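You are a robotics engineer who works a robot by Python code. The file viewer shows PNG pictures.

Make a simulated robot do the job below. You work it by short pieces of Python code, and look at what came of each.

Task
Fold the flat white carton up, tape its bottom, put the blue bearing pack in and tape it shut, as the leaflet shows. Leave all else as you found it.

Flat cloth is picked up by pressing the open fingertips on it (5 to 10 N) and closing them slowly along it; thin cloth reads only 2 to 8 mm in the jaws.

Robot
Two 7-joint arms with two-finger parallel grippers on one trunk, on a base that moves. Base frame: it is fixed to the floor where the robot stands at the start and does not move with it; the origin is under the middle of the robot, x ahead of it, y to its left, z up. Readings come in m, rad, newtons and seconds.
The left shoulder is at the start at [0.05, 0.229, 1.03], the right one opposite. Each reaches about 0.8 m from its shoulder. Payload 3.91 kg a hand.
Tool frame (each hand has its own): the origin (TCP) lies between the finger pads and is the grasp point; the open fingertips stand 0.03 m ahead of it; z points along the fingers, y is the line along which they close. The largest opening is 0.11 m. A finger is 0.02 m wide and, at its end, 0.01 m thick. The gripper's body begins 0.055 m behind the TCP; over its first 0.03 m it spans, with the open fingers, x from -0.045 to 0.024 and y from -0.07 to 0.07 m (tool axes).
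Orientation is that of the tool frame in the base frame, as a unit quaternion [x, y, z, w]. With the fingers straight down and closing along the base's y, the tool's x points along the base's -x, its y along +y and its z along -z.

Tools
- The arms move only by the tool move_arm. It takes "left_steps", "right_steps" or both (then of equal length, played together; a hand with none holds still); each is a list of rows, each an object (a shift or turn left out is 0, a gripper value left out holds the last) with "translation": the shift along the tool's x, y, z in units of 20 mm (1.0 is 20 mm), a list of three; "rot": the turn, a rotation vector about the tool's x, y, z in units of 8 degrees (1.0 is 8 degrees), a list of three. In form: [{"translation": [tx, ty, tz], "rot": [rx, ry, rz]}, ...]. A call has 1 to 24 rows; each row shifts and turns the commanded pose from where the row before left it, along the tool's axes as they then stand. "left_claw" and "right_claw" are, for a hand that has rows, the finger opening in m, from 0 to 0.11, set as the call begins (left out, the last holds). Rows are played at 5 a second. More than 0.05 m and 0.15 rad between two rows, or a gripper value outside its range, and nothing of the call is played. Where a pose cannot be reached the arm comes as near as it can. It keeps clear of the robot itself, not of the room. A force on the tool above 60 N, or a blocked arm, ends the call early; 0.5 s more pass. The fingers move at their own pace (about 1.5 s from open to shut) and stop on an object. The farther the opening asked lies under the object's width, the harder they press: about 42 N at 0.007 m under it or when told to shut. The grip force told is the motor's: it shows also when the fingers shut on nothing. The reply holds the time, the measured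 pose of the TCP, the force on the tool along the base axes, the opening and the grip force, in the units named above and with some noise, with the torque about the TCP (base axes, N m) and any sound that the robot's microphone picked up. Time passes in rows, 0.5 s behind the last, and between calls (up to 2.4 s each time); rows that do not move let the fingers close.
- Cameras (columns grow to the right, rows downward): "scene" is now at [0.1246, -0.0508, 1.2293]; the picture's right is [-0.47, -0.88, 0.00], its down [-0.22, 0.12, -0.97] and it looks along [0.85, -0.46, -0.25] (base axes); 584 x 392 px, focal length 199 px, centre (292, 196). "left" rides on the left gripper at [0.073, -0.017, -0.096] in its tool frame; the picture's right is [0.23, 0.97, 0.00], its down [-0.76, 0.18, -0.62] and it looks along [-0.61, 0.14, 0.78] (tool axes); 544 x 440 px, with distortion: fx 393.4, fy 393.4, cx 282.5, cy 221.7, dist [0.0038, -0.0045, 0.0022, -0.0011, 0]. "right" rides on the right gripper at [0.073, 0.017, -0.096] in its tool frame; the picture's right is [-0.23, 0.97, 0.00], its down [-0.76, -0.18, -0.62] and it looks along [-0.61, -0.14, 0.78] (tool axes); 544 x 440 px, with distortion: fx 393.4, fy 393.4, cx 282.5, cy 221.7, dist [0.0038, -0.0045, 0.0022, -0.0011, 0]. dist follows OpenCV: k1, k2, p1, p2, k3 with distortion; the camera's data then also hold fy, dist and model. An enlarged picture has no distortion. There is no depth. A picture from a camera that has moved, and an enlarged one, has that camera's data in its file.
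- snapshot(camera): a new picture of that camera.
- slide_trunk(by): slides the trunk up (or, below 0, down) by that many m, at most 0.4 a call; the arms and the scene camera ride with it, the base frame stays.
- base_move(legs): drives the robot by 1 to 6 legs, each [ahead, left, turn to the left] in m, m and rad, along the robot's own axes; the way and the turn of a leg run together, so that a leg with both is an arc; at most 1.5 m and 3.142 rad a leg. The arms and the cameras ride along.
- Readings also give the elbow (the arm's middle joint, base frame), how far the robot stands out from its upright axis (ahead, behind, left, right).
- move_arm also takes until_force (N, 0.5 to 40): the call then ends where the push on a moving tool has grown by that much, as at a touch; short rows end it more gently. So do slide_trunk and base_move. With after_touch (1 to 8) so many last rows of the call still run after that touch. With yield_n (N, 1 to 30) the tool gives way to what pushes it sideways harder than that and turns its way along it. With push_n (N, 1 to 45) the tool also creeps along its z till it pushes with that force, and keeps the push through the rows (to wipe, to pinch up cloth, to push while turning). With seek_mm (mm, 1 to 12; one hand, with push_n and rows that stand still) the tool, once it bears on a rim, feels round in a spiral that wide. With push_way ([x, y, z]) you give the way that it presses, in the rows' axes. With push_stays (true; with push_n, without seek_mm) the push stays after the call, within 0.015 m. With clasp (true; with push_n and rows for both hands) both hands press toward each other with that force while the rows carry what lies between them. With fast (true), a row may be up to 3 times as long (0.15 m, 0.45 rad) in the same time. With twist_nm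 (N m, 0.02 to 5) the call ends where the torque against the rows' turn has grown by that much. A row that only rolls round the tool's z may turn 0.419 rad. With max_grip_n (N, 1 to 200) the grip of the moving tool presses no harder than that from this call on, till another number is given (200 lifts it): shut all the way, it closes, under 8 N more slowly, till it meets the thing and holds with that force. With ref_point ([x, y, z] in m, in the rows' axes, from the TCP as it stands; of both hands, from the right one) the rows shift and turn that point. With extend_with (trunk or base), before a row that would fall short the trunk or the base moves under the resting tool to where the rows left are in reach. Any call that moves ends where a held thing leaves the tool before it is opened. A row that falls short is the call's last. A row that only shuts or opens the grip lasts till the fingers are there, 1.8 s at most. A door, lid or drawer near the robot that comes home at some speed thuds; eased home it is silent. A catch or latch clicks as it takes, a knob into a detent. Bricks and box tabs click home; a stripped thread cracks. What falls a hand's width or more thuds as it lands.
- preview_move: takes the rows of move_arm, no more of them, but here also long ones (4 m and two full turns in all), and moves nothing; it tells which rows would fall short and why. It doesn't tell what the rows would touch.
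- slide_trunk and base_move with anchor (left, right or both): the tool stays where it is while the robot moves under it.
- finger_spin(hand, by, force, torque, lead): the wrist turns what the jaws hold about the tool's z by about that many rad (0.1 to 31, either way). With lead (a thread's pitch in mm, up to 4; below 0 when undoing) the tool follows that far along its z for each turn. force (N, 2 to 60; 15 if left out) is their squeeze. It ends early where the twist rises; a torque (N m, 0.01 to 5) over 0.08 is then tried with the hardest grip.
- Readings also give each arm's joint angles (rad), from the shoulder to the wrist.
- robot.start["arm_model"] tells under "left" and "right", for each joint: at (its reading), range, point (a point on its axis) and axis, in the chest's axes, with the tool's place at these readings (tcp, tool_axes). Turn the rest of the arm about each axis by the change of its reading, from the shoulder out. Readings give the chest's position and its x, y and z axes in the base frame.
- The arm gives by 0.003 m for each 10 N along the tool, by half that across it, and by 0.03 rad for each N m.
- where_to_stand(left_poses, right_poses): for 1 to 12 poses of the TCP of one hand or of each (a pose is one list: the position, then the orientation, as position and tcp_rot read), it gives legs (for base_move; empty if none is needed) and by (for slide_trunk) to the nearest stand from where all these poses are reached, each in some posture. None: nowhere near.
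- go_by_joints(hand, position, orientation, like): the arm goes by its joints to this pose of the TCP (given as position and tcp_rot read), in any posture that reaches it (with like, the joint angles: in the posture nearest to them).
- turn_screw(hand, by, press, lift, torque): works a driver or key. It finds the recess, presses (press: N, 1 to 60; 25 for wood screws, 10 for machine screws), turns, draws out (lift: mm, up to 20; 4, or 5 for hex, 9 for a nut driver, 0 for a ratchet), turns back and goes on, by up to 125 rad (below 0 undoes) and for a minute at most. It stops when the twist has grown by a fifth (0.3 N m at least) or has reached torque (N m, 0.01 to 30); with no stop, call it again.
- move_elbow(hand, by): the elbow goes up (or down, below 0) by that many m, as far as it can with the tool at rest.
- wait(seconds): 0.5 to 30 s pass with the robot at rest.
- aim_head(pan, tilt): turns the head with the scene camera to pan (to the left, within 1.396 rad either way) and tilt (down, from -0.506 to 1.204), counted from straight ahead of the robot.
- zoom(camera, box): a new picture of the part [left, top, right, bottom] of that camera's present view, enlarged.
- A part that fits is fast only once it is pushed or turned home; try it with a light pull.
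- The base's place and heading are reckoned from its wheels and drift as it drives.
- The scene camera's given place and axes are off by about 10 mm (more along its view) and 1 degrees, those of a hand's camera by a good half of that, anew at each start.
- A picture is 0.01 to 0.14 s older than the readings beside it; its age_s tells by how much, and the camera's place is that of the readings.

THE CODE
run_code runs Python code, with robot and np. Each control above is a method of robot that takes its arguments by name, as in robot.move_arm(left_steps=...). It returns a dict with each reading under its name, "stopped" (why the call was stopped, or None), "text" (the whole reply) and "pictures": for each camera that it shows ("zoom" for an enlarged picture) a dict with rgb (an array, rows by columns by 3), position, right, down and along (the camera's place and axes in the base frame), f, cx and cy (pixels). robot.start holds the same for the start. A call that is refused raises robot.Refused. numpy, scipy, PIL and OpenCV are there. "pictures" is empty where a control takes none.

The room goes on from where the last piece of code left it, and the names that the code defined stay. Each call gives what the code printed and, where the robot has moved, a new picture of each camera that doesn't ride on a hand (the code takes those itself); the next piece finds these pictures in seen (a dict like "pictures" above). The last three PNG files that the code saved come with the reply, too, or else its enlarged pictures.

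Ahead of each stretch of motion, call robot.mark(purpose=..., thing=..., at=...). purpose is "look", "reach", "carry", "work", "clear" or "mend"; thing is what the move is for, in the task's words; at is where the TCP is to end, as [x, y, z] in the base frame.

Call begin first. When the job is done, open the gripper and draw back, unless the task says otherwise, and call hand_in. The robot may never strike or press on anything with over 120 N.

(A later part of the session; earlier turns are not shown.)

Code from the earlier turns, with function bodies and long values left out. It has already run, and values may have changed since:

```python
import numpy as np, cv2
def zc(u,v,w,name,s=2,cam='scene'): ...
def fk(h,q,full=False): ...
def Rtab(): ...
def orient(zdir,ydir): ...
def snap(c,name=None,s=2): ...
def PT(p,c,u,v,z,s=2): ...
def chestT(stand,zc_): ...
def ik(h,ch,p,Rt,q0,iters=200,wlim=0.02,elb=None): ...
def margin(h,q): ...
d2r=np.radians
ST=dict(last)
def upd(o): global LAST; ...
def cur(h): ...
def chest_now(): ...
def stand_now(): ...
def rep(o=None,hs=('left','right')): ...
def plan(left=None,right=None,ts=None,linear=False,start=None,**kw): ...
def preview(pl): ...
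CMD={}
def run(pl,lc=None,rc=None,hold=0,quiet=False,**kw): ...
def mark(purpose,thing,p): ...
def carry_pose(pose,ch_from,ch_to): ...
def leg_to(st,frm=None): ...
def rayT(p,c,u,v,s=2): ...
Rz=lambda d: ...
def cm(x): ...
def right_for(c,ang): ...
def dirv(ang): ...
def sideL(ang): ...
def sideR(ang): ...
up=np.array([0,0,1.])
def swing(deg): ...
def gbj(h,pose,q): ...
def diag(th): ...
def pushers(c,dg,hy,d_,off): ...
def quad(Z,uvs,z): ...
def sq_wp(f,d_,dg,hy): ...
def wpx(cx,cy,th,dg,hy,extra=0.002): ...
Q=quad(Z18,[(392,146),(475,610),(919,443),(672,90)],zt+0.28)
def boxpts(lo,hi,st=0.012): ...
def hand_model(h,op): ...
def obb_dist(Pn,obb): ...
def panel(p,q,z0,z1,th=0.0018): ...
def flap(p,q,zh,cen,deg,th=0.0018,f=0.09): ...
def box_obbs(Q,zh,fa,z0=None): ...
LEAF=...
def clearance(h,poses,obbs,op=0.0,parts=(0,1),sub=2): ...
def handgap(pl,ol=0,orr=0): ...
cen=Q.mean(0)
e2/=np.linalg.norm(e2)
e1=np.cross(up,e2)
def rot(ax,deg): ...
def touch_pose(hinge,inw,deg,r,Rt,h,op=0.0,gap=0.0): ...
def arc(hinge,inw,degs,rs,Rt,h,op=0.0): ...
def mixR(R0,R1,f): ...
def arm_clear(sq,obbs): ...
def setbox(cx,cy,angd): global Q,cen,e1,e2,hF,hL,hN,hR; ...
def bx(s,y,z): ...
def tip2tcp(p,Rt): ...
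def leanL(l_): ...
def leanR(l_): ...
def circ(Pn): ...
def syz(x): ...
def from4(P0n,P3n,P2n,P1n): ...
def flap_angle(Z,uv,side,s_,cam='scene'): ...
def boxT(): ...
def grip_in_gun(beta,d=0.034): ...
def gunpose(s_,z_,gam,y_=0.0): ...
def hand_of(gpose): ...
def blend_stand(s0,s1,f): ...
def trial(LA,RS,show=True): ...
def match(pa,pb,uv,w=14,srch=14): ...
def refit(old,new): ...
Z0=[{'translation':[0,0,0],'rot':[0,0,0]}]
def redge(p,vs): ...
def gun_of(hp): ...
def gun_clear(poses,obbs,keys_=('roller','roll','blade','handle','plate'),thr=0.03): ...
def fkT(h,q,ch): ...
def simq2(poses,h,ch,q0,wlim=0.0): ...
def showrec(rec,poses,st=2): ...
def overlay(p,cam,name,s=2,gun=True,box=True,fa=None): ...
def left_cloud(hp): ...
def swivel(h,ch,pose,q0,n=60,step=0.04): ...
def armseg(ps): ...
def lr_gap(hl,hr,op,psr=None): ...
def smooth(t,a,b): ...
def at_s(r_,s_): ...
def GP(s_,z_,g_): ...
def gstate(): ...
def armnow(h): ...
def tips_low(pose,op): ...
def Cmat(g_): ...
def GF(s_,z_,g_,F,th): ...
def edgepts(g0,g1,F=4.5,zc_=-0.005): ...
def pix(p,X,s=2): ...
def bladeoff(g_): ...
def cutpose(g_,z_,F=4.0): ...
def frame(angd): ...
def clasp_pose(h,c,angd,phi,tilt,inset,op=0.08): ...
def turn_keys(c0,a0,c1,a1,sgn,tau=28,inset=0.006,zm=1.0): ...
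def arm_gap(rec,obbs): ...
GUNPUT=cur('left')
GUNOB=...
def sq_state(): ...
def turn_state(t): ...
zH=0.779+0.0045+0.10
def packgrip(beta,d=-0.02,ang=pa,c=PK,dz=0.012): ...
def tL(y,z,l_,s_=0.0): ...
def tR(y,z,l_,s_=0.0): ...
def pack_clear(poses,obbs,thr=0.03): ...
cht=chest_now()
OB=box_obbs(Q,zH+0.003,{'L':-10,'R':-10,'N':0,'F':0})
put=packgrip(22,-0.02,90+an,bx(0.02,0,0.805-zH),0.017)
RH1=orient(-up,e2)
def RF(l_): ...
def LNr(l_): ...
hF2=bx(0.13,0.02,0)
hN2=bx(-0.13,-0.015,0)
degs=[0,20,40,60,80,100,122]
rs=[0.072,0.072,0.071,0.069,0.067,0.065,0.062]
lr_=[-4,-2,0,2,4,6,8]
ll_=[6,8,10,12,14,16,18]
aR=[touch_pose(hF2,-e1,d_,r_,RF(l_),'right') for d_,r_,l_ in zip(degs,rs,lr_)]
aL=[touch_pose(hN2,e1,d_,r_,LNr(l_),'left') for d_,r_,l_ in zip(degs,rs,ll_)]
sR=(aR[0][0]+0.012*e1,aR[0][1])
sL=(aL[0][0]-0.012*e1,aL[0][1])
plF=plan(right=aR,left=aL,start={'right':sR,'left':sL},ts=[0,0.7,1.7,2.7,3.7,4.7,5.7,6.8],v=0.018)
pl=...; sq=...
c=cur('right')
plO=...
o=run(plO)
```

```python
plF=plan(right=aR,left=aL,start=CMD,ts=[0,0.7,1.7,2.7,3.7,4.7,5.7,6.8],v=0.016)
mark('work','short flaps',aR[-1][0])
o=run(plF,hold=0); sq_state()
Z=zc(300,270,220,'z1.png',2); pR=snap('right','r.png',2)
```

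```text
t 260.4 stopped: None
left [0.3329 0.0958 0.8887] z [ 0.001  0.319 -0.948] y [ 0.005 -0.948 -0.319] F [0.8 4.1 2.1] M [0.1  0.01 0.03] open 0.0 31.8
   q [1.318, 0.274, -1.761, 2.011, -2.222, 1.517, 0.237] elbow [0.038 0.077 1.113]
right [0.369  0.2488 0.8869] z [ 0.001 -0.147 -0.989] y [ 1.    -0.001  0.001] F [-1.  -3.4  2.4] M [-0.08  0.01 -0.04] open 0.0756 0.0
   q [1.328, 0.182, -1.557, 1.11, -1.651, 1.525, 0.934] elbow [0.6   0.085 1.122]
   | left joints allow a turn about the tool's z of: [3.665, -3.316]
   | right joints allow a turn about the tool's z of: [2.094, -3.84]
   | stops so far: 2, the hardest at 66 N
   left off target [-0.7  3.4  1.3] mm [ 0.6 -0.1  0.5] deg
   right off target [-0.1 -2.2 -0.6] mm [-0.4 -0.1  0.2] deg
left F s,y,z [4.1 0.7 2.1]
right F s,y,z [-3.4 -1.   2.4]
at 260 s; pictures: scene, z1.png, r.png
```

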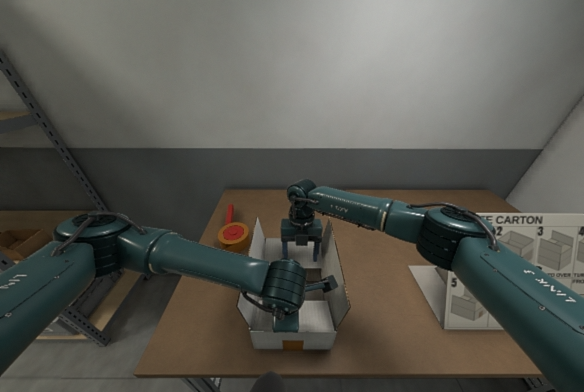

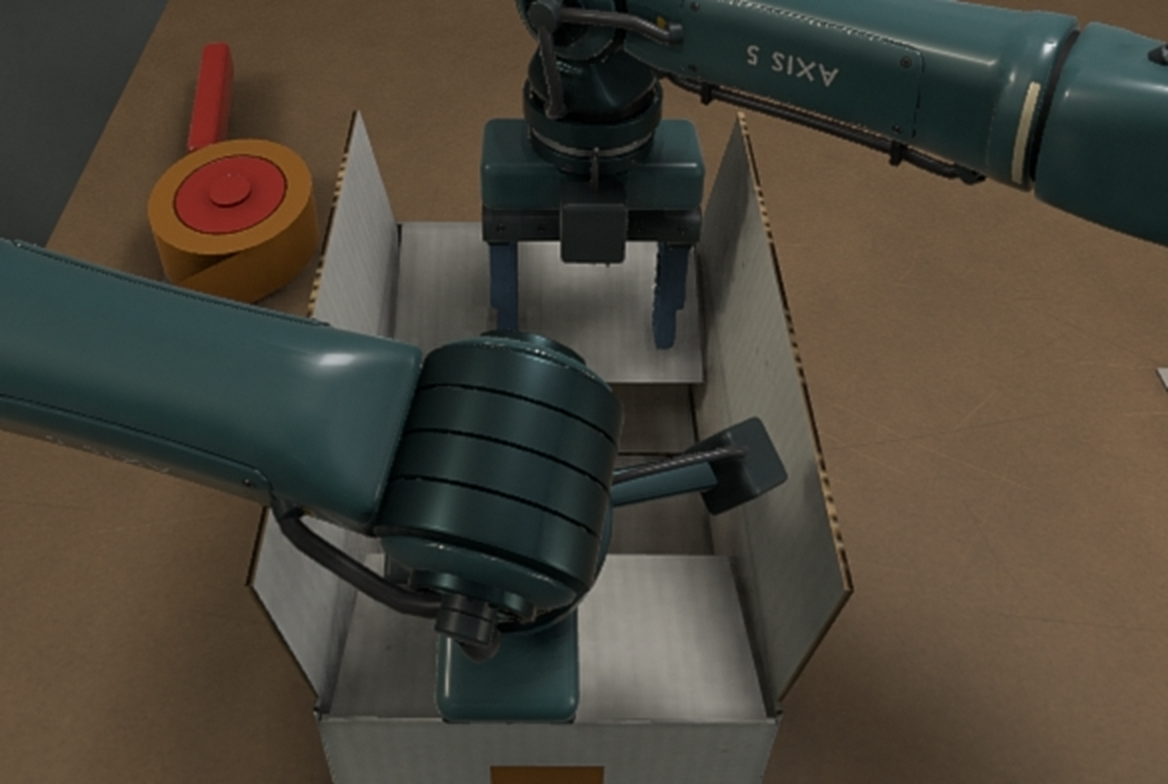

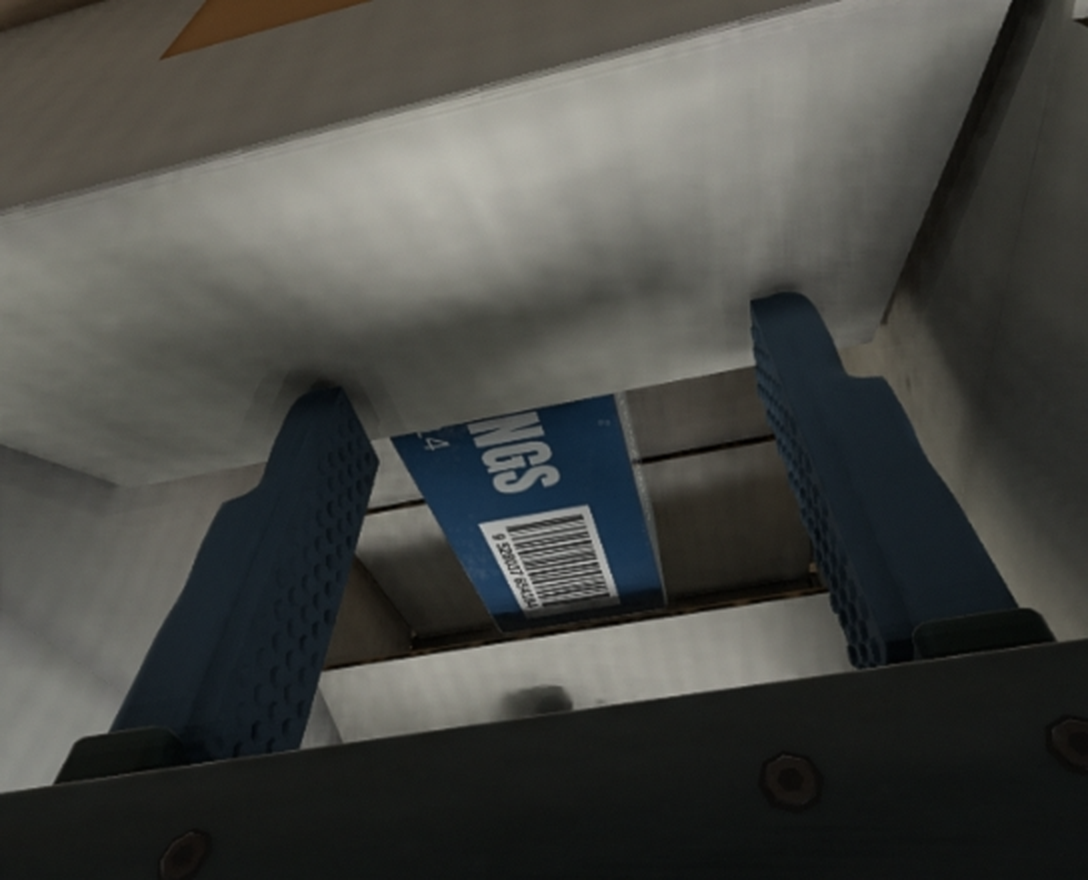

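```python
dg=[100,80,58]; bR=[touch_pose(hF2,-e1,d_,0.064,RF(l_),'right') for d_,l_ in zip(dg,[6,4,2])]; bL=[touch_pose(hN2,e1,d_,0.064,LNr(l_),'left') for d_,l_ in zip(dg,[16,14,12])]
bR.append((bR[-1][0]+[-0.008,-0.004,0.022],RF(0))); bL.append((bL[-1][0]+[-0.004,-0.004,0.028],LNr(10)))
pl1=plan(right=bR,left=bL,start=CMD,v=0.022,ease=1.5)
RH0=orient(-up,-e1)
def leanR2(l_): return rot(e1,l_)@RH0
hL2=bx(0,-0.0905,0.003); hR2=bx(0,0.0905,0.003); LF=60
sL=touch_pose(hL2,e2,-10,0.074,leanL(LF),'left',0.10,0.010)
hov=tip2tcp(bx(0,0.018,0.058),RH0)
wl=[tip2tcp(bx(-0.075,-0.05,0.125),mixR(LNr(10),leanL(LF),0.2)),tip2tcp(bx(-0.03,-0.125,0.122),mixR(LNr(10),leanL(LF),0.65)),sL]
wr=[(bR[-1][0]+[-0.004,-0.012,0.008],mixR(RH1,RH0,0.2)),tip2tcp(bx(0.025,0.01,0.068),mixR(RH1,RH0,0.7)),hov]
pl2=plan(left=wl,right=wr,start={'left':bL[-1],'right':bR[-1]},ts={'left':[0,3,7,11],'right':[0,3,8,11]},v=0.035,w=0.14)
OBs=box_obbs(Q,zH+0.003,{'L':-10,'R':-10,'N':62,'F':62}); OBs.update(LEAF); OBs.update(GUNOB)
print(len(pl2['left']),handgap(pl2,0.10,0.11))
for h,op in(('left',0.10),('right',0.11)):
    rec=simq2(pl1[h]+pl2[h],h,cht,ST[h+'_joint angles'],0.003); print(h,round(max(r_[1] for r_ in rec),4),round(min(margin(h,r_[0]).min() for r_ in rec),2),rec[-1][0].round(2),{k:v for k,v in arm_gap(rec,OBs).items() if v<0.05},clearance(h,pl2[h],OBs,op))
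```

```text
15 0.047022648331320256
left 0.0 0.32 [ 1.04  1.02 -1.28  1.78 -0.89  0.89 -1.26] {} {'fL': (0.009, 12.5), 'fN': (0.033, 0.0)}
right 0.0 0.09 [ 1.62  0.35 -1.73  1.69 -1.54  1.43  2.91] {} {'fN': (0.012, 14.0), 'fR': (0.021, 0.5), 'fF': (0.012, 14.0)}
at 260 s; pictures: none, as the robot has not moved
```

```python
RHs=Rz(10)@leanR2(4)
hov=tip2tcp(bx(0,0.028,0.06),RHs)
wr=[(bR[-1][0]+[-0.004,-0.012,0.008],mixR(RH1,RHs,0.2)),tip2tcp(bx(0.025,0.012,0.068),mixR(RH1,RHs,0.7)),hov]
pl2=plan(left=wl,right=wr,start={'left':bL[-1],'right':bR[-1]},ts={'left':[0,3,7,11],'right':[0,3,8,11]},v=0.035,w=0.14)
print(handgap(pl2,0.10,0.11),clearance('right',pl2['right'],OBs,0.11))
mark('clear','short flaps',bR[-1][0])
o=run(pl1)
mark('reach','long flaps',sL[0])
o=run(pl2,lc=0.10,rc=0.11)
Z=zc(295,270,220,'z1.png',2); overlay(Z,'scene','z1.png',gun=False)
```

```text
0.04622891247779509 {'fN': (0.013, 13.0), 'fR': (0.021, 0.5), 'fF': (0.013, 13.0)}
t 262.1 stopped: None
left [0.329  0.0843 0.9795] z [ 0.003  0.176 -0.984] y [-0.005 -0.984 -0.176] F [-0.1  0.2 -0.3] M [-0.02 -0.01  0.03] open 0.0 32.0
   q [1.461, 0.302, -1.56, 2.056, -1.848, 1.628, 0.166] elbow [0.033 0.084 1.158]
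right [0.3629 0.249  0.9743] z [ 0.     0.002 -1.   ] y [ 1.   -0.01  0.  ] F [-0.1  0.8  0.5] M [0.02 0.   0.01] open 0.0757 0.0
   q [1.471, 0.244, -1.51, 1.326, -1.672, 1.585, 1.091] elbow [0.616 0.094 1.162]
   | left joints allow a turn about the tool's z of: [3.142, -2.967]
   | right joints allow a turn about the tool's z of: [1.92, -4.014]
   | stops so far: 2, the hardest at 66 N
   left off target [-0.5 -0.8  0.1] mm [ 0.1 -0.1 -0.1] deg
   right off target [ 1.7 -1.3 -1. ] mm [ 0.1 -0.  -0.3] deg
t 265.0 stopped: None
left [0.2001 0.1754 0.9709] z [ 0.866 -0.006 -0.499] y [-0.003 -1.     0.005] F [-0.1 -0.4  0.9] M [ 0.01 -0.01 -0.01] open 0.1001 0.0
   q [0.876, 0.976, -1.066, 1.773, -1.014, 0.97, -1.189] elbow [-0.141 -0.065  1.079]
right [0.3791 0.1737 0.9727] z [-0.074 -0.01  -0.997] y [ 0.168 -0.986 -0.002] F [0.5 0.6 0. ] M [-0.01 -0.01 -0.03] open 0.1099 0.0
   q [1.393, 0.435, -1.445, 1.733, -1.693, 1.58, 2.691] elbow [0.674 0.074 1.14 ]
   | left joints allow a turn about the tool's z of: [1.92, -5.061]
   | right joints allow a turn about the tool's z of: [0.349, -5.585]
   | stops so far: 2, the hardest at 66 N
   left off target [-1.3  1.  -0.3] mm [-0.3 -0.1  0. ] deg
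   right off target [ 0.2 -0.5 -0.7] mm [ 0.1  0.3 -0.1] deg
at 265 s; pictures: scene, z1.png
```

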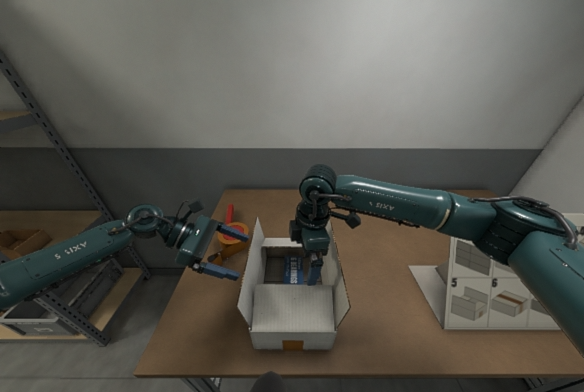

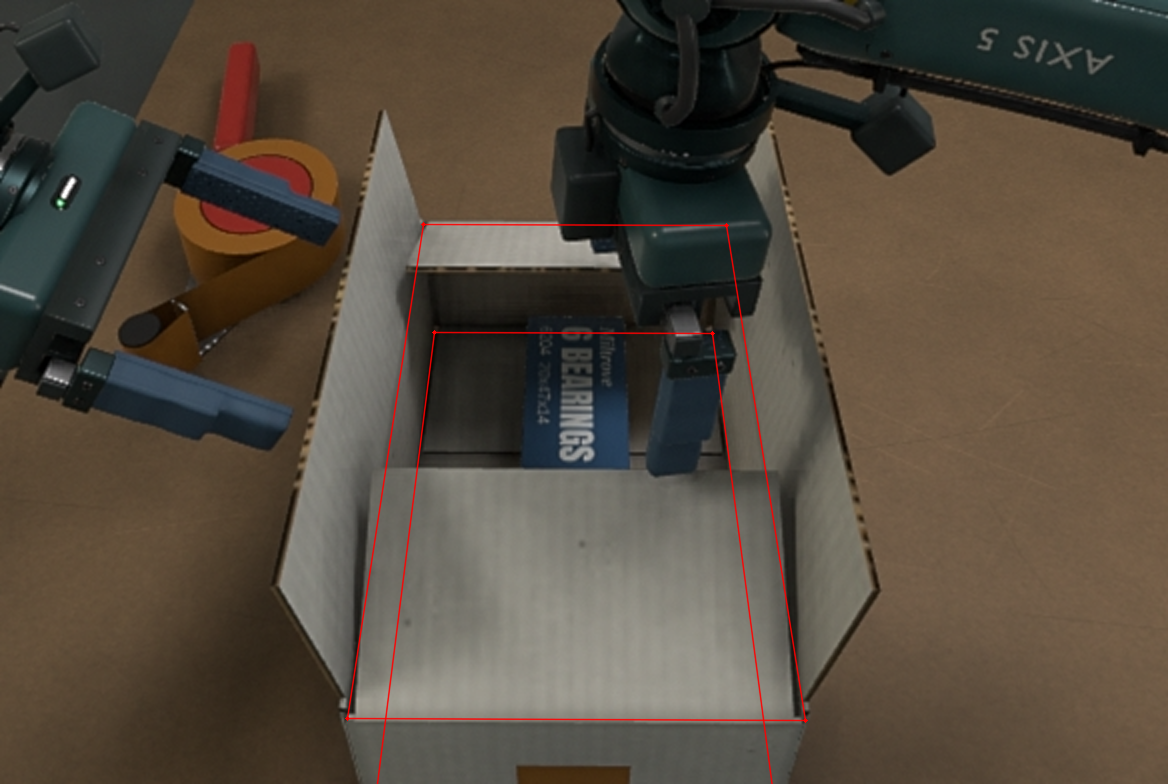

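```python
def short_angle(Z,uv,side,y_):
    r_=rayT(Z,'scene',*uv); best=None
    for th in np.arange(20,130,0.25):
        X=bx(side*(0.13-0.09*np.sin(d2r(th))),y_,0.09*np.cos(d2r(th))); d=np.linalg.norm(np.cross(X-r_[0],r_[1]))
        if best is None or d<best[0]: best=(round(d,4),th,syz(X).round(4))
    return best
print(short_angle(Z,(373,469),-1,-0.086),short_angle(Z,(777,471),-1,0.086),short_angle(Z,(409,267),1,-0.086))
c=cur('right'); print([syz(c[0]+c[1]@[0,y,0.03]).round(4) for y in(-0.055,0.055)])
```

```text
(np.float64(0.0004), np.float64(54.5), array([-0.0567, -0.086 ,  0.0523])) (np.float64(0.0006), np.float64(60.0), array([-0.0521,  0.086 ,  0.045 ])) (np.float64(0.0012), np.float64(57.0), array([ 0.0545, -0.086 ,  0.049 ]))
[array([0.0538, 0.0186, 0.0594]), array([-0.0546,  0.0374,  0.0591])]
at 265 s; pictures: none, as the robot has not moved
```

```python
hold=tip2tcp(bx(0.0004,0.028,-0.005),RHs)
pl=plan(right=[hold],start=CMD,v=0.014,ease=1.5)
mark('work','short flaps',hold[0])
o=run(pl); sq_state()
Z=zc(295,270,220,'z1.png',2); overlay(Z,'scene','z1.png',gun=False)
```

```text
t 266.7 stopped: None
right [0.3794 0.1754 0.9096] z [-0.069 -0.009 -0.998] y [ 0.171 -0.985 -0.003] F [ 0.2 -0.5  2.6] M [-0.04 -0.05  0.04] open 0.1095 0.0
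   q [1.29, 0.426, -1.511, 1.686, -1.799, 1.478, 2.656] elbow [0.671 0.066 1.115]
   | right joints allow a turn about the tool's z of: [0.349, -5.585]
   | stops so far: 2, the hardest at 66 N
   right off target [0.5 0.8 1.2] mm [0.2 0.  0.1] deg
left F s,y,z [ 0.5  0.7 -0.6]
right F s,y,z [-0.5  0.2  2.6]
at 267 s; pictures: scene, z1.png
```

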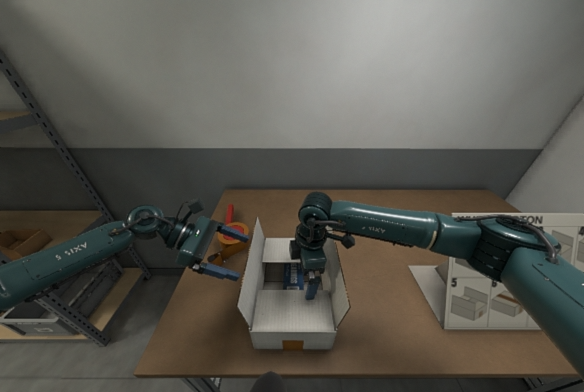

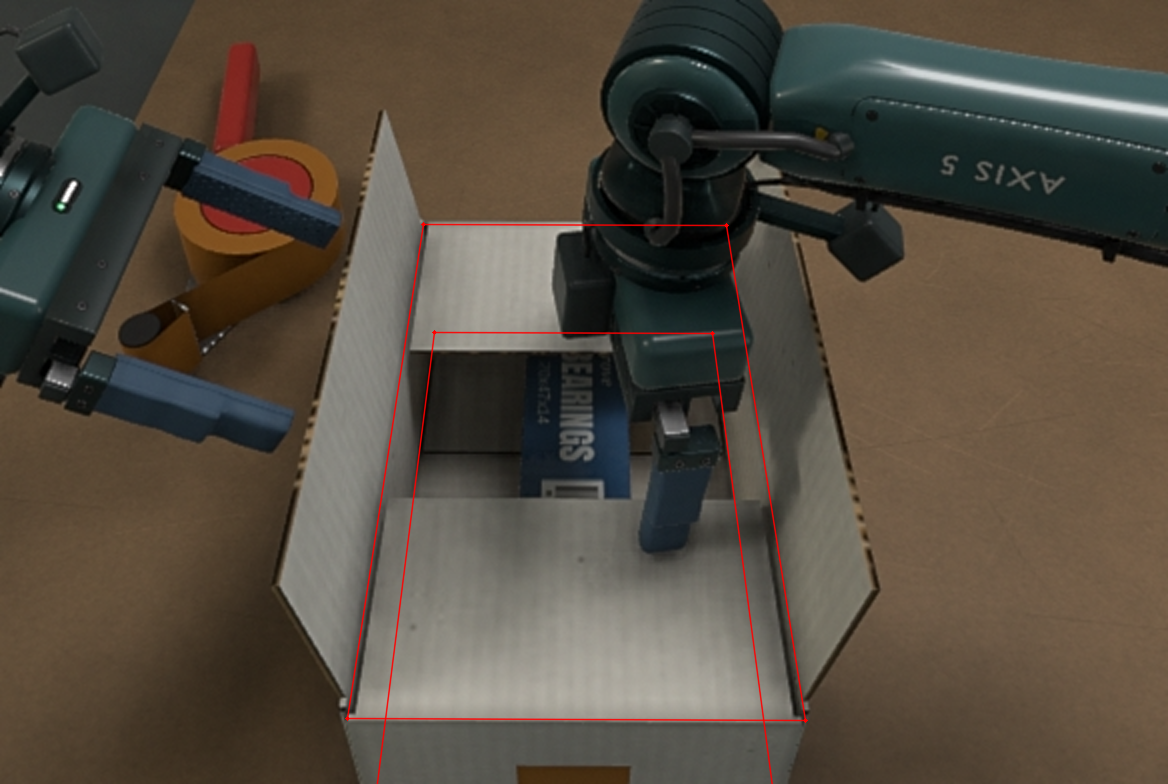

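```python
dg=[-10,5,20,40,60,78,90]; rs=[0.079,0.076,0.072,0.067,0.062,0.059,0.057]
aL=[touch_pose(hL2,e2,d_,r_,leanL(LF),'left',0.10) for d_,r_ in zip(dg,rs)]
aL.append((aL[-1][0]-0.006*up,aL[-1][1]))
pl=plan(left=aL,start=CMD,ts=[0,1,2.2,3.4,4.9,6.4,7.7,8.6,9.3],v=0.013,ease=1.5)
print(len(pl['left']),handgap({'left':pl['left'],'right':[cur('right')]*len(pl['left'])},0.10,0.11),clearance('left',pl['left'],{k:OBs[k] for k in('wL','wN','wF','gunfront','gunroll')},0.10))
mark('work','long flaps',aL[-1][0])
o=run(pl,hold=2); sq_state()
Z=zc(295,270,220,'z1.png',2); overlay(Z,'scene','z1.png',gun=False)
```

```text
13 0.030153198811747783 {'wL': (0.022, 12.0)}
t 269.6 stopped: None
left [0.2907 0.1752 0.9103] z [ 0.87  -0.005 -0.494] y [-0.006 -1.    -0.   ] F [-0.  -1.3  5.5] M [-0.08 -0.11 -0.02] open 0.1001 0.1
   q [0.859, 0.745, -1.204, 1.7, -1.187, 0.791, -1.124] elbow [-0.092 -0.027  1.036]
   | left_mean force: [-0.07, 0.23, 5.68]
   | right_mean force: [0.73, -0.12, 3.39]
   | left joints allow a turn about the tool's z of: [1.92, -5.411]
   | stops so far: 2, the hardest at 66 N
   left off target [1.3 1.1 4.1] mm [ 0.  -0.4 -0.1] deg
left F s,y,z [ 0.  -0.2  5.7]
right F s,y,z [0.6 0.4 3.4]
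at 270 s; pictures: scene, z1.png
```

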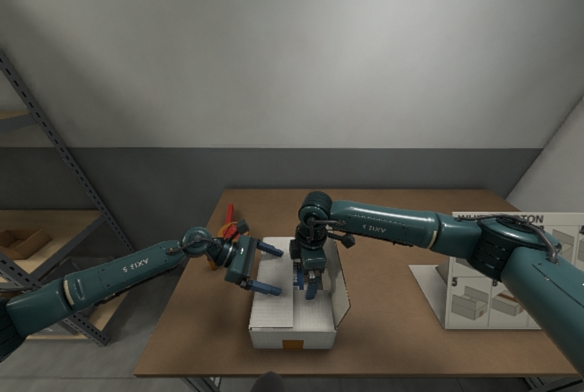

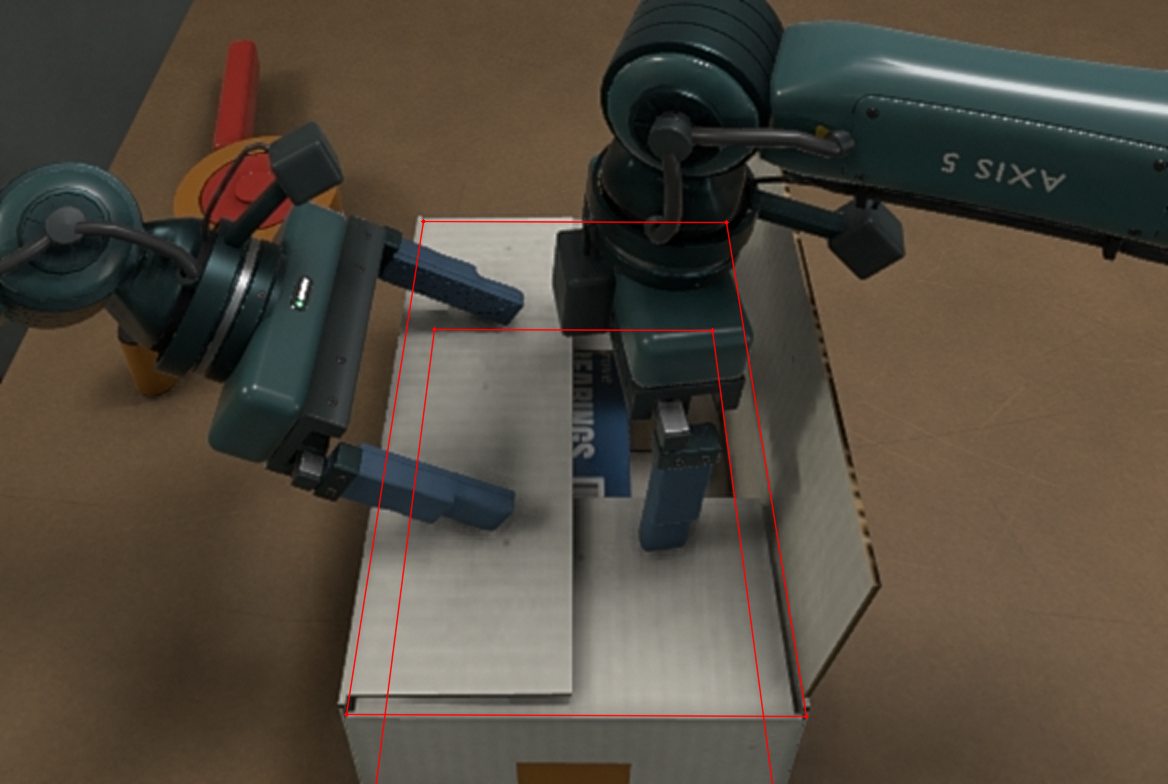

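```python
LR=55
sR=touch_pose(hR2,-e2,-10,0.076,leanR2(LR),'right',0.09,0.010)
cl=CMD['left']; l1=(cl[0]-0.0055*up,cl[1]); c=CMD['right']
wr=[(c[0]+[0.003,0,0.05],RHs),tip2tcp(bx(0,0.07,0.115),mixR(RHs,leanR2(LR),0.35)),tip2tcp(bx(0,0.125,0.112),mixR(RHs,leanR2(LR),0.8)),sR]
pl=plan(left=[l1,l1],right=wr,start=CMD,ts={'left':[0,2,11],'right':[0,2.3,5.5,8.5,11]},v=0.03,w=0.13)
OBt=box_obbs(Q,zH+0.003,{'L':90,'R':-10,'N':90,'F':90}); OBt.update(LEAF)
rec=simq2(pl['right'],'right',cht,ST['right_joint angles'],0.003)
print(len(rec),handgap(pl,0.1,0.11),clearance('right',pl['right'][3:],OBt,0.11),arm_gap(rec,{'leaf':LEAF['leaf']}),rec[-1][0].round(2))
dg=[-10,5,20,40,60,78,90]; rs=[0.079,0.076,0.072,0.067,0.063,0.061,0.06]
aR=[touch_pose(hR2,-e2,d_,r_,leanR2(LR),'right',0.09) for d_,r_ in zip(dg,rs)]; aR.append((aR[-1][0]-0.008*up,aR[-1][1]))
pl3=plan(right=aR,start={'right':sR},ts=[0,1,2.2,3.4,4.9,6.4,7.7,8.6,9.4],v=0.013,ease=1.5)
rec=simq2(pl3['right'],'right',cht,rec[-1][0],0.003)
print(handgap({'right':pl3['right'],'left':[l1]*len(pl3['right'])},0.1,0.09),clearance('right',pl3['right'],{k:OBt[k] for k in('wR','table','leaf','leafprop')},0.09),arm_gap(rec,{'leaf':LEAF['leaf']}))
```

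```text
13 0.036342506198752685 {'fR': (0.009, 8.0)} {'leaf': 0.074} [ 0.98  1.07 -1.17  1.8  -1.    0.99  1.96]
0.05332584150618046 {'wR': (0.025, 13.0)} {'leaf': 0.074}
at 270 s; pictures: none, as the robot has not moved
```

```python
mark('reach','long flaps',sR[0])
o=run(pl); sq_state()
Fl=(Rtab().T@np.array(ST['left_ft_force']))[2]
Z=zc(305,270,240,'z1.png',2); overlay(Z,'scene','z1.png',gun=False)
```

```text
t 273.2 stopped: None
left [0.292  0.1749 0.9073] z [ 0.874 -0.002 -0.486] y [-0.003 -1.    -0.001] F [-0.3  0.3 11.8] M [-0.13 -0.31  0.02] open 0.1001 0.0
   q [0.846, 0.74, -1.199, 1.688, -1.175, 0.789, -1.145] elbow [-0.09  -0.027  1.034]
right [0.4971 0.1731 0.9773] z [-0.817  0.012 -0.577] y [-0.011 -1.    -0.006] F [-0.1  0.3 -0.5] M [-0.01  0.01  0.02] open 0.1095 0.1
   q [0.897, 1.056, -1.045, 1.808, -1.061, 1.025, 2.004] elbow [ 0.824 -0.075  1.09 ]
   | left joints allow a turn about the tool's z of: [1.92, -5.411]
   | right joints allow a turn about the tool's z of: [1.047, -5.061]
   | stops so far: 2, the hardest at 66 N
   left off target [2.5 0.8 6.6] mm [ 0.1 -0.9  0.1] deg
   right off target [ 1.2 -0.3  2.1] mm [ 0.3 -0.2 -0.4] deg
left F s,y,z [ 0.3 -0.3 11.8]
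right F s,y,z [ 0.3 -0.1 -0.5]
at 273 s; pictures: scene, z1.png
```

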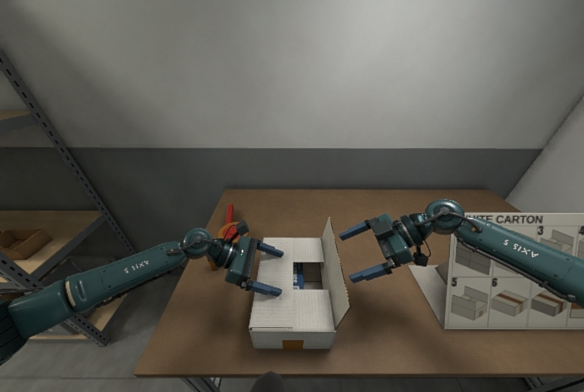

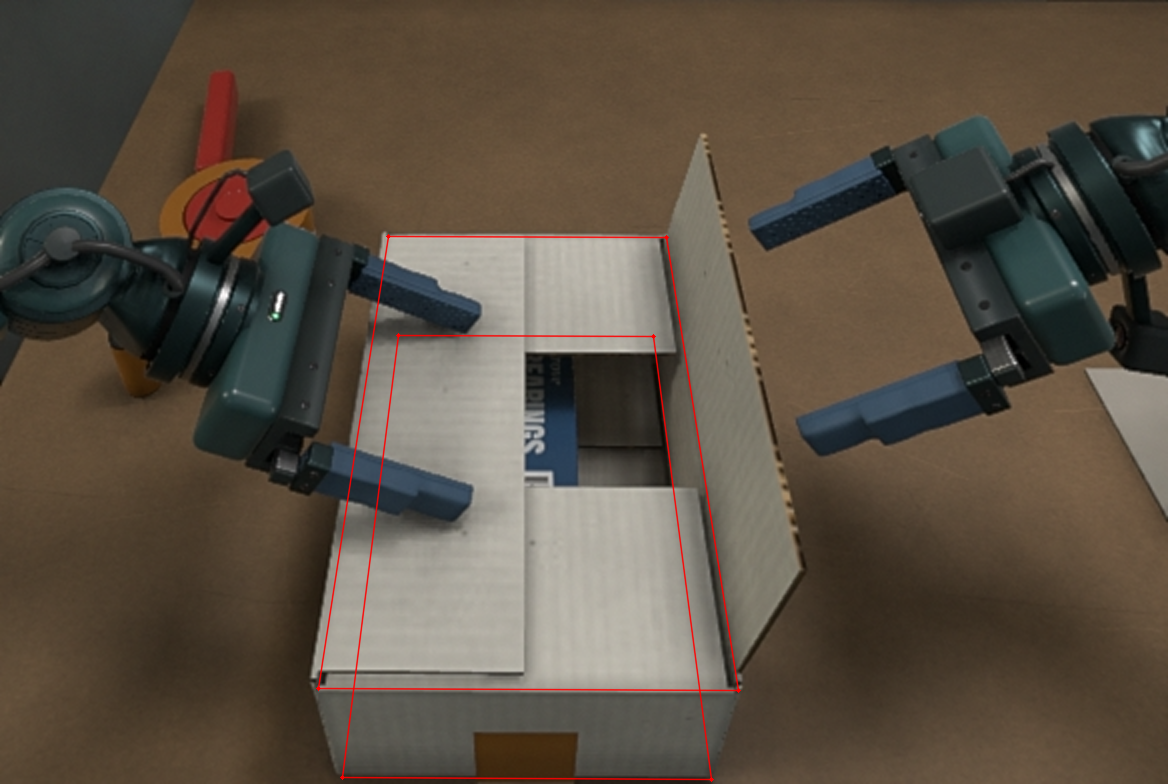

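```python
aR=[touch_pose(hR2,-e2,d_,r_,leanR2(LR),'right',0.11) for d_,r_ in zip(dg,rs)]; aR.append((aR[-1][0]-0.008*up,aR[-1][1]))
pl3=plan(right=aR,start=CMD,ts=[0,1,2.2,3.4,4.9,6.4,7.7,8.6,9.4],v=0.013,ease=1.5)
mark('work','long flaps',aR[-1][0])
o=run(pl3,hold=0); sq_state()
Z=zc(295,280,220,'z1.png',2); overlay(Z,'scene','z1.png',gun=False)
```

```text
t 276.3 stopped: None
right [0.404  0.1742 0.9104] z [-0.821  0.005 -0.57 ] y [-0.006 -1.    -0.   ] F [0.4 0.1 7.3] M [-0.2   0.13 -0.03] open 0.1095 0.1
   q [0.855, 0.806, -1.173, 1.74, -1.269, 0.848, 2.096] elbow [ 0.775 -0.035  1.046]
   | right joints allow a turn about the tool's z of: [2.094, -5.061]
   | stops so far: 2, the hardest at 66 N
   right off target [0.  0.5 4.5] mm [ 0.   0.2 -0.1] deg
left F s,y,z [ 0.8  0.4 11.7]
right F s,y,z [0.1 0.4 7.3]
at 276 s; pictures: scene, z1.png
```

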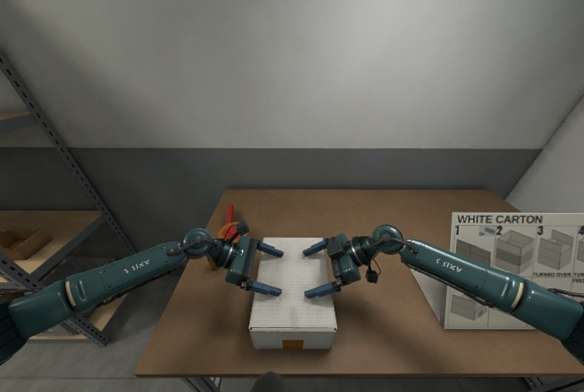

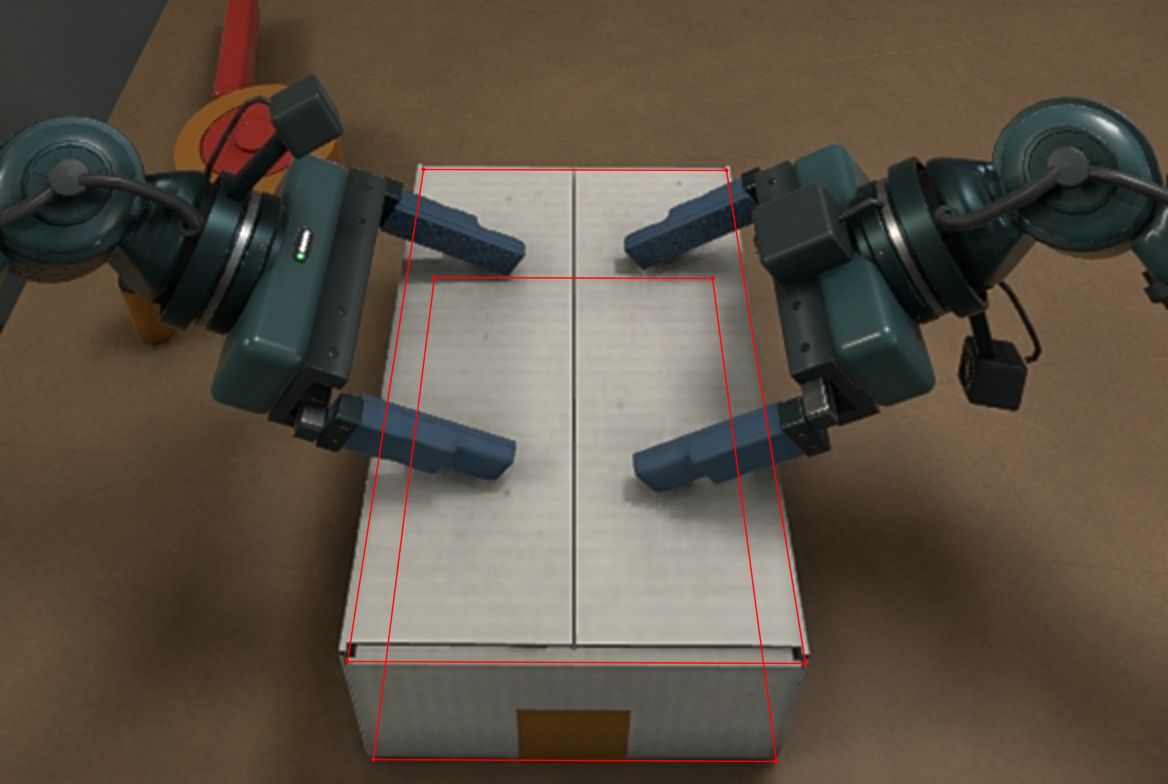

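```python
zTop=zH+0.0045; YO=0.0
print(PT(Z,'scene',574,171,zTop),PT(Z,'scene',574,645,zTop),cen)
RH1=orient(-up,e2); RH2=leanR2(18)
KG3=[(-0.155,0.085,78),(-0.16,-0.046,93),(-0.14,0.01,93),(-0.09,0.012,93),(0.0,0.012,74),(0.125,0.012,46),(0.147,-0.055,42),(0.15,-0.06,66)]
hold1=tip2tcp(bx(0.085,0,0.0045),RH1); hold2=tip2tcp(bx(0.03,0.066,0.007),RH2)
res=[]
for a in (0.08,0.11,0.14,0.17):
  for hdg in (-30,-25,-20):
    for zc_ in (1.19,1.14,1.09):
        ch=chestT((a,-0.248,d2r(hdg)),zc_); q_=np.array([1.5,0.3,-1.8,2.2,-0.8,-1.2,-0.9]); ms=[];es=[];q4=[];q2=[]
        for k in KG3:
            q_,e,ps=ik('left',ch,*GP(*k),q_,iters=50,wlim=0.004); ms.append(margin('left',q_).min()); es.append(e); q4.append(q_[3]); q2.append(q_[1])
        qg,eg,_=ik('left',ch,*GUNPUT,[1.25,0.3,-1.68,0.7,-2.0,0.95,1.08],iters=50,wlim=0.003)
        q1,e1_,ps1=ik('right',ch,*hold1,[1.55,0.24,-1.5,1.3,-1.6,1.6,0.5],iters=50,wlim=0.003)
        q2_,e2_,ps2=ik('right',ch,*hold2,[1.46,0.6,-1.43,1.35,-1.37,1.54,1.87],iters=50,wlim=0.003)
        gap=min(lr_gap(GP(*k),hold1,0.04,ps1)[1] for k in KG3[1:4])
        if max(es)<1e-3 and e1_<1e-3: print(a,hdg,zc_,'tape m %.2f q4 %.2f-%.2f'%(min(ms),min(q4),max(q4)),'| gun q4 %.2f'%(qg[3]),'| hold1 %.2f hold2 %.2f'%(q1[3],q2_[3]),'gap',gap)
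```

```text
[0.3491 0.2985 0.888 ] [0.3475 0.0483 0.888 ] [0.3489 0.1739 0.8835]
0.08 -30 1.14 tape m 0.24 q4 0.61-2.27 | gun q4 1.12 | hold1 0.77 hold2 1.00 gap -0.014
0.08 -30 1.09 tape m 0.22 q4 0.80-2.29 | gun q4 1.20 | hold1 0.77 hold2 1.01 gap -0.018
0.08 -25 1.09 tape m 0.29 q4 0.57-2.22 | gun q4 1.07 | hold1 0.96 hold2 1.16 gap -0.003
0.11 -30 1.19 tape m 0.19 q4 0.48-2.32 | gun q4 1.08 | hold1 0.73 hold2 1.03 gap -0.003
0.11 -30 1.14 tape m 0.14 q4 0.76-2.37 | gun q4 1.19 | hold1 0.78 hold2 1.07 gap -0.005
0.11 -30 1.09 tape m 0.12 q4 0.92-2.39 | gun q4 1.27 | hold1 0.79 hold2 1.08 gap -0.009
0.11 -25 1.14 tape m 0.21 q4 0.52-2.30 | gun q4 1.07 | hold1 0.96 hold2 1.21 gap 0.01
0.11 -25 1.09 tape m 0.19 q4 0.74-2.32 | gun q4 1.15 | hold1 0.97 hold2 1.22 gap 0.007
0.11 -20 1.09 tape m 0.26 q4 0.47-2.26 | gun q4 1.01 | hold1 1.12 hold2 1.34 gap 0.019
0.14 -30 1.19 tape m 0.11 q4 0.65-2.41 | gun q4 1.14 | hold1 0.73 hold2 1.08 gap 0.004
0.14 -30 1.14 tape m 0.05 q4 0.87-2.46 | gun q4 1.25 | hold1 0.78 hold2 1.12 gap 0.003
0.14 -30 1.09 tape m 0.03 q4 1.02-2.49 | gun q4 1.33 | hold1 0.79 hold2 1.13 gap -0.001
0.14 -25 1.19 tape m 0.17 q4 0.32-2.34 | gun q4 1.02 | hold1 0.92 hold2 1.22 gap 0.02
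0.14 -25 1.14 tape m 0.12 q4 0.69-2.40 | gun q4 1.14 | hold1 0.96 hold2 1.26 gap 0.018
0.14 -25 1.09 tape m 0.10 q4 0.86-2.42 | gun q4 1.21 | hold1 0.97 hold2 1.26 gap 0.015
0.14 -20 1.14 tape m 0.18 q4 0.38-2.33 | gun q4 1.00 | hold1 1.11 hold2 1.37 gap 0.031
0.14 -20 1.09 tape m 0.16 q4 0.66-2.35 | gun q4 1.09 | hold1 1.11 hold2 1.38 gap 0.028
0.17 -30 1.19 tape m 0.02 q4 0.76-2.49 | gun q4 1.19 | hold1 0.72 hold2 1.12 gap 0.011
0.17 -25 1.19 tape m 0.09 q4 0.54-2.43 | gun q4 1.08 | hold1 0.90 hold2 1.25 gap 0.027
0.17 -25 1.14 tape m 0.03 q4 0.80-2.48 | gun q4 1.19 | hold1 0.95 hold2 1.29 gap 0.025
0.17 -20 1.14 tape m 0.10 q4 0.58-2.42 | gun q4 1.06 | hold1 1.09 hold2 1.41 gap 0.038
0.17 -20 1.09 tape m 0.08 q4 0.78-2.44 | gun q4 1.14 | hold1 1.10 hold2 1.42 gap 0.036
at 276 s; pictures: none, as the robot has not moved
```

```python
tst=(0.14,-0.25,d2r(-22)); DZ=-0.09; cht=chest_now(); zc0=cht[0][2]; s0=stand_now(); chA=chestT(s0,zc0); chT=chestT(tst,zc0+DZ)
G2=(np.array([0.0955,0.268,0.81]),Rz(0.3)); pk2=(GUNPUT[0]+[0,-0.002,0.0025],GUNPUT[1]); print(pk2[0])
abv=(pk2[0]-0.12*pk2[1][:,2],pk2[1])
LA=carry_pose(abv,chT,chA); RW_after=(np.array([0.57,0.13,1.06]),Rz(-20)@RH1); RA=carry_pose(RW_after,chT,chA); print(LA[0],RA[0])
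RL=CMD['left'][1]; RR=CMD['right'][1]
wl=arc(hL2,e2,[76,62,48],[0.057]*3,RL,'left',0.10); wl+=[(wl[-1][0]+[-0.035,0.01,0.035],RL),LA]
wr=arc(hR2,-e2,[76,62,48],[0.06]*3,RR,'right',0.11); wr+=[(wr[-1][0]+[0.035,0,0.04],RR),RA]
pl=plan(left=wl,right=wr,start=CMD,ts=[0,1.5,2.8,4.1,5.8,18],v=0.04,w=0.135)
OBr=box_obbs(Q,zH+0.003,{'L':50,'R':50,'N':90,'F':90}); OBr.update(LEAF); OBr.update(GUNOB)
print(len(pl['left']),handgap(pl,0.1,0.11))
for h in pl:
    rec=simq2(pl[h],h,cht,ST[h+'_joint angles'],0.003); print(h,round(max(r_[1] for r_ in rec),4),round(min(margin(h,r_[0]).min() for r_ in rec),2),rec[-1][0].round(2),rec[-1][2][3].round(2),{k:v for k,v in arm_gap(rec,OBr).items() if v<0.07},clearance(h,pl[h][6:],OBr,0.11))
    qq=rec[-1][0]
    for f in (0.33,0.66,1):
        ch=chestT(blend_stand(s0,tst,f),zc0); t,Rq,ps,ax=fk(h,qq,True); ps=ch[0]+ps@ch[1].T; print('    ',(ch[0]+ch[1]@t).round(2),ps[3].round(2),{k:v for k,v in arm_gap([(0,0,ps)],OBr).items() if v<0.1})
r_=preview(pl)
```

```text
[0.0984 0.46   0.8176]
[0.0534 0.3323 1.0165] [0.5886 0.2482 1.15  ]
22 0.05332584150618046
left 0.0 0.49 [ 1.46  0.73 -1.41  1.47 -2.07  1.52  1.27] [-0.09  0.03  1.17] {} {}
     [0.07 0.37 1.02] [-0.11  0.08  1.17] {}
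     [0.09 0.39 1.02] [-0.13  0.13  1.17] {}
     [0.11 0.41 1.02] [-0.14  0.18  1.17] {}
right 0.0 0.12 [ 1.85  0.76 -1.52  1.43 -1.4   1.84  0.67] [0.76 0.02 1.26] {} {}
     [0.59 0.22 1.15] [ 0.73 -0.04  1.26] {}
     [0.58 0.18 1.15] [ 0.69 -0.09  1.26] {}
     [0.57 0.13 1.15] [ 0.64 -0.15  1.26] {}
preview: every row is in reach
at 276 s; pictures: scene
```

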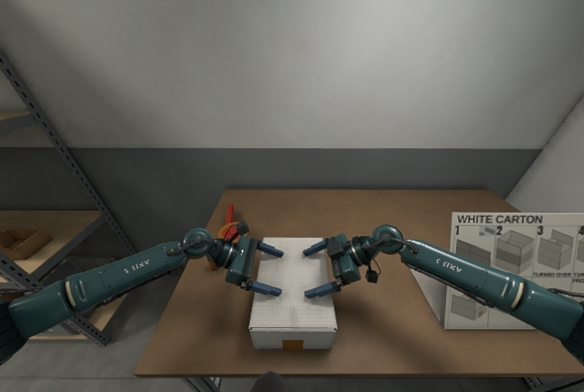

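```python
mark('clear','long flaps',LA[0])
o=run(pl)
mark('reach','tape gun',pk2[0])
o=upd(robot.base_move(legs=[leg_to(tst)])); rep(o); print(stand_now(),chest_now()[0])
if not o['stopped']:
    o=upd(robot.slide_trunk(by=DZ)); rep(o); print(stand_now(),chest_now()[0])
p=snap('scene','s.png',2); pL=snap('left','l.png',2)
```

```text
t 281.5 stopped: None
left [0.0533 0.3335 1.0167] z [-0.218  0.358 -0.908] y [0.853 0.523 0.001] F [0.3 0.2 0.4] M [ 0.01 -0.01 -0.02] open 0.1001 0.0
   q [1.407, 0.721, -1.319, 1.466, -2.121, 1.562, 1.244] elbow [-0.086  0.027  1.154]
right [0.5894 0.248  1.1507] z [ 0.004 -0.003 -1.   ] y [1.    0.027 0.003] F [ 0.4  0.6 -0.3] M [-0.02 -0.   -0.02] open 0.1095 0.1
   q [1.885, 0.759, -1.564, 1.433, -1.372, 1.826, 0.677] elbow [0.764 0.016 1.262]
   | left joints allow a turn about the tool's z of: [4.363, -2.094]
   | right joints allow a turn about the tool's z of: [2.269, -3.665]
   | stops so far: 2, the hardest at 66 N
   left off target [-0.2  1.2  0.2] mm [-0.2 -0.  -0.1] deg
   right off target [ 0.8 -0.1  0.7] mm [-0.2 -0.2 -0.5] deg
t 284.2 stopped: None
left [0.0986 0.4085 1.0164] z [-0.069  0.415 -0.907] y [0.986 0.169 0.002] F [-0.3  0.6  0.2] M [ 0.01  0.02 -0.02] open 0.1001 0.1
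   q [1.407, 0.721, -1.319, 1.468, -2.121, 1.562, 1.244] elbow [-0.142  0.175  1.152]
right [0.5644 0.1308 1.1504] z [ 0.001 -0.003 -1.   ] y [ 0.939 -0.345  0.002] F [0.  0.  0.6] M [-0.04 -0.   -0.01] open 0.1095 0.0
   q [1.885, 0.759, -1.564, 1.433, -1.372, 1.826, 0.675] elbow [ 0.639 -0.15   1.261]
   | stops so far: 2, the hardest at 66 N
(np.float64(0.13885013848775843), np.float64(-0.24892528190454766), np.float64(-0.3743664281410999)) [ 0.1377 -0.2492  1.1886]
t 285.9 stopped: None
left [0.099  0.4089 0.9279] z [-0.069  0.415 -0.907] y [0.986 0.169 0.002] F [ 0.1 -0.4  0.1] M [ 0.    0.01 -0.02] open 0.1001 0.0
   q [1.407, 0.721, -1.316, 1.468, -2.122, 1.564, 1.243] elbow [-0.146  0.178  1.061]
right [0.5642 0.1298 1.0605] z [ 0.002 -0.001 -1.   ] y [ 0.939 -0.345  0.002] F [ 0.2 -0.1 -0.5] M [0. 0. 0.] open 0.1095 0.0
   q [1.885, 0.759, -1.562, 1.433, -1.372, 1.827, 0.675] elbow [ 0.635 -0.152  1.172]
   | stops so far: 2, the hardest at 66 N
(np.float64(0.13862703760597045), np.float64(-0.24894031508602843), np.float64(-0.3743664281410999)) [ 0.1371 -0.2499  1.0983]
at 286 s; pictures: scene, s.png, l.png
```

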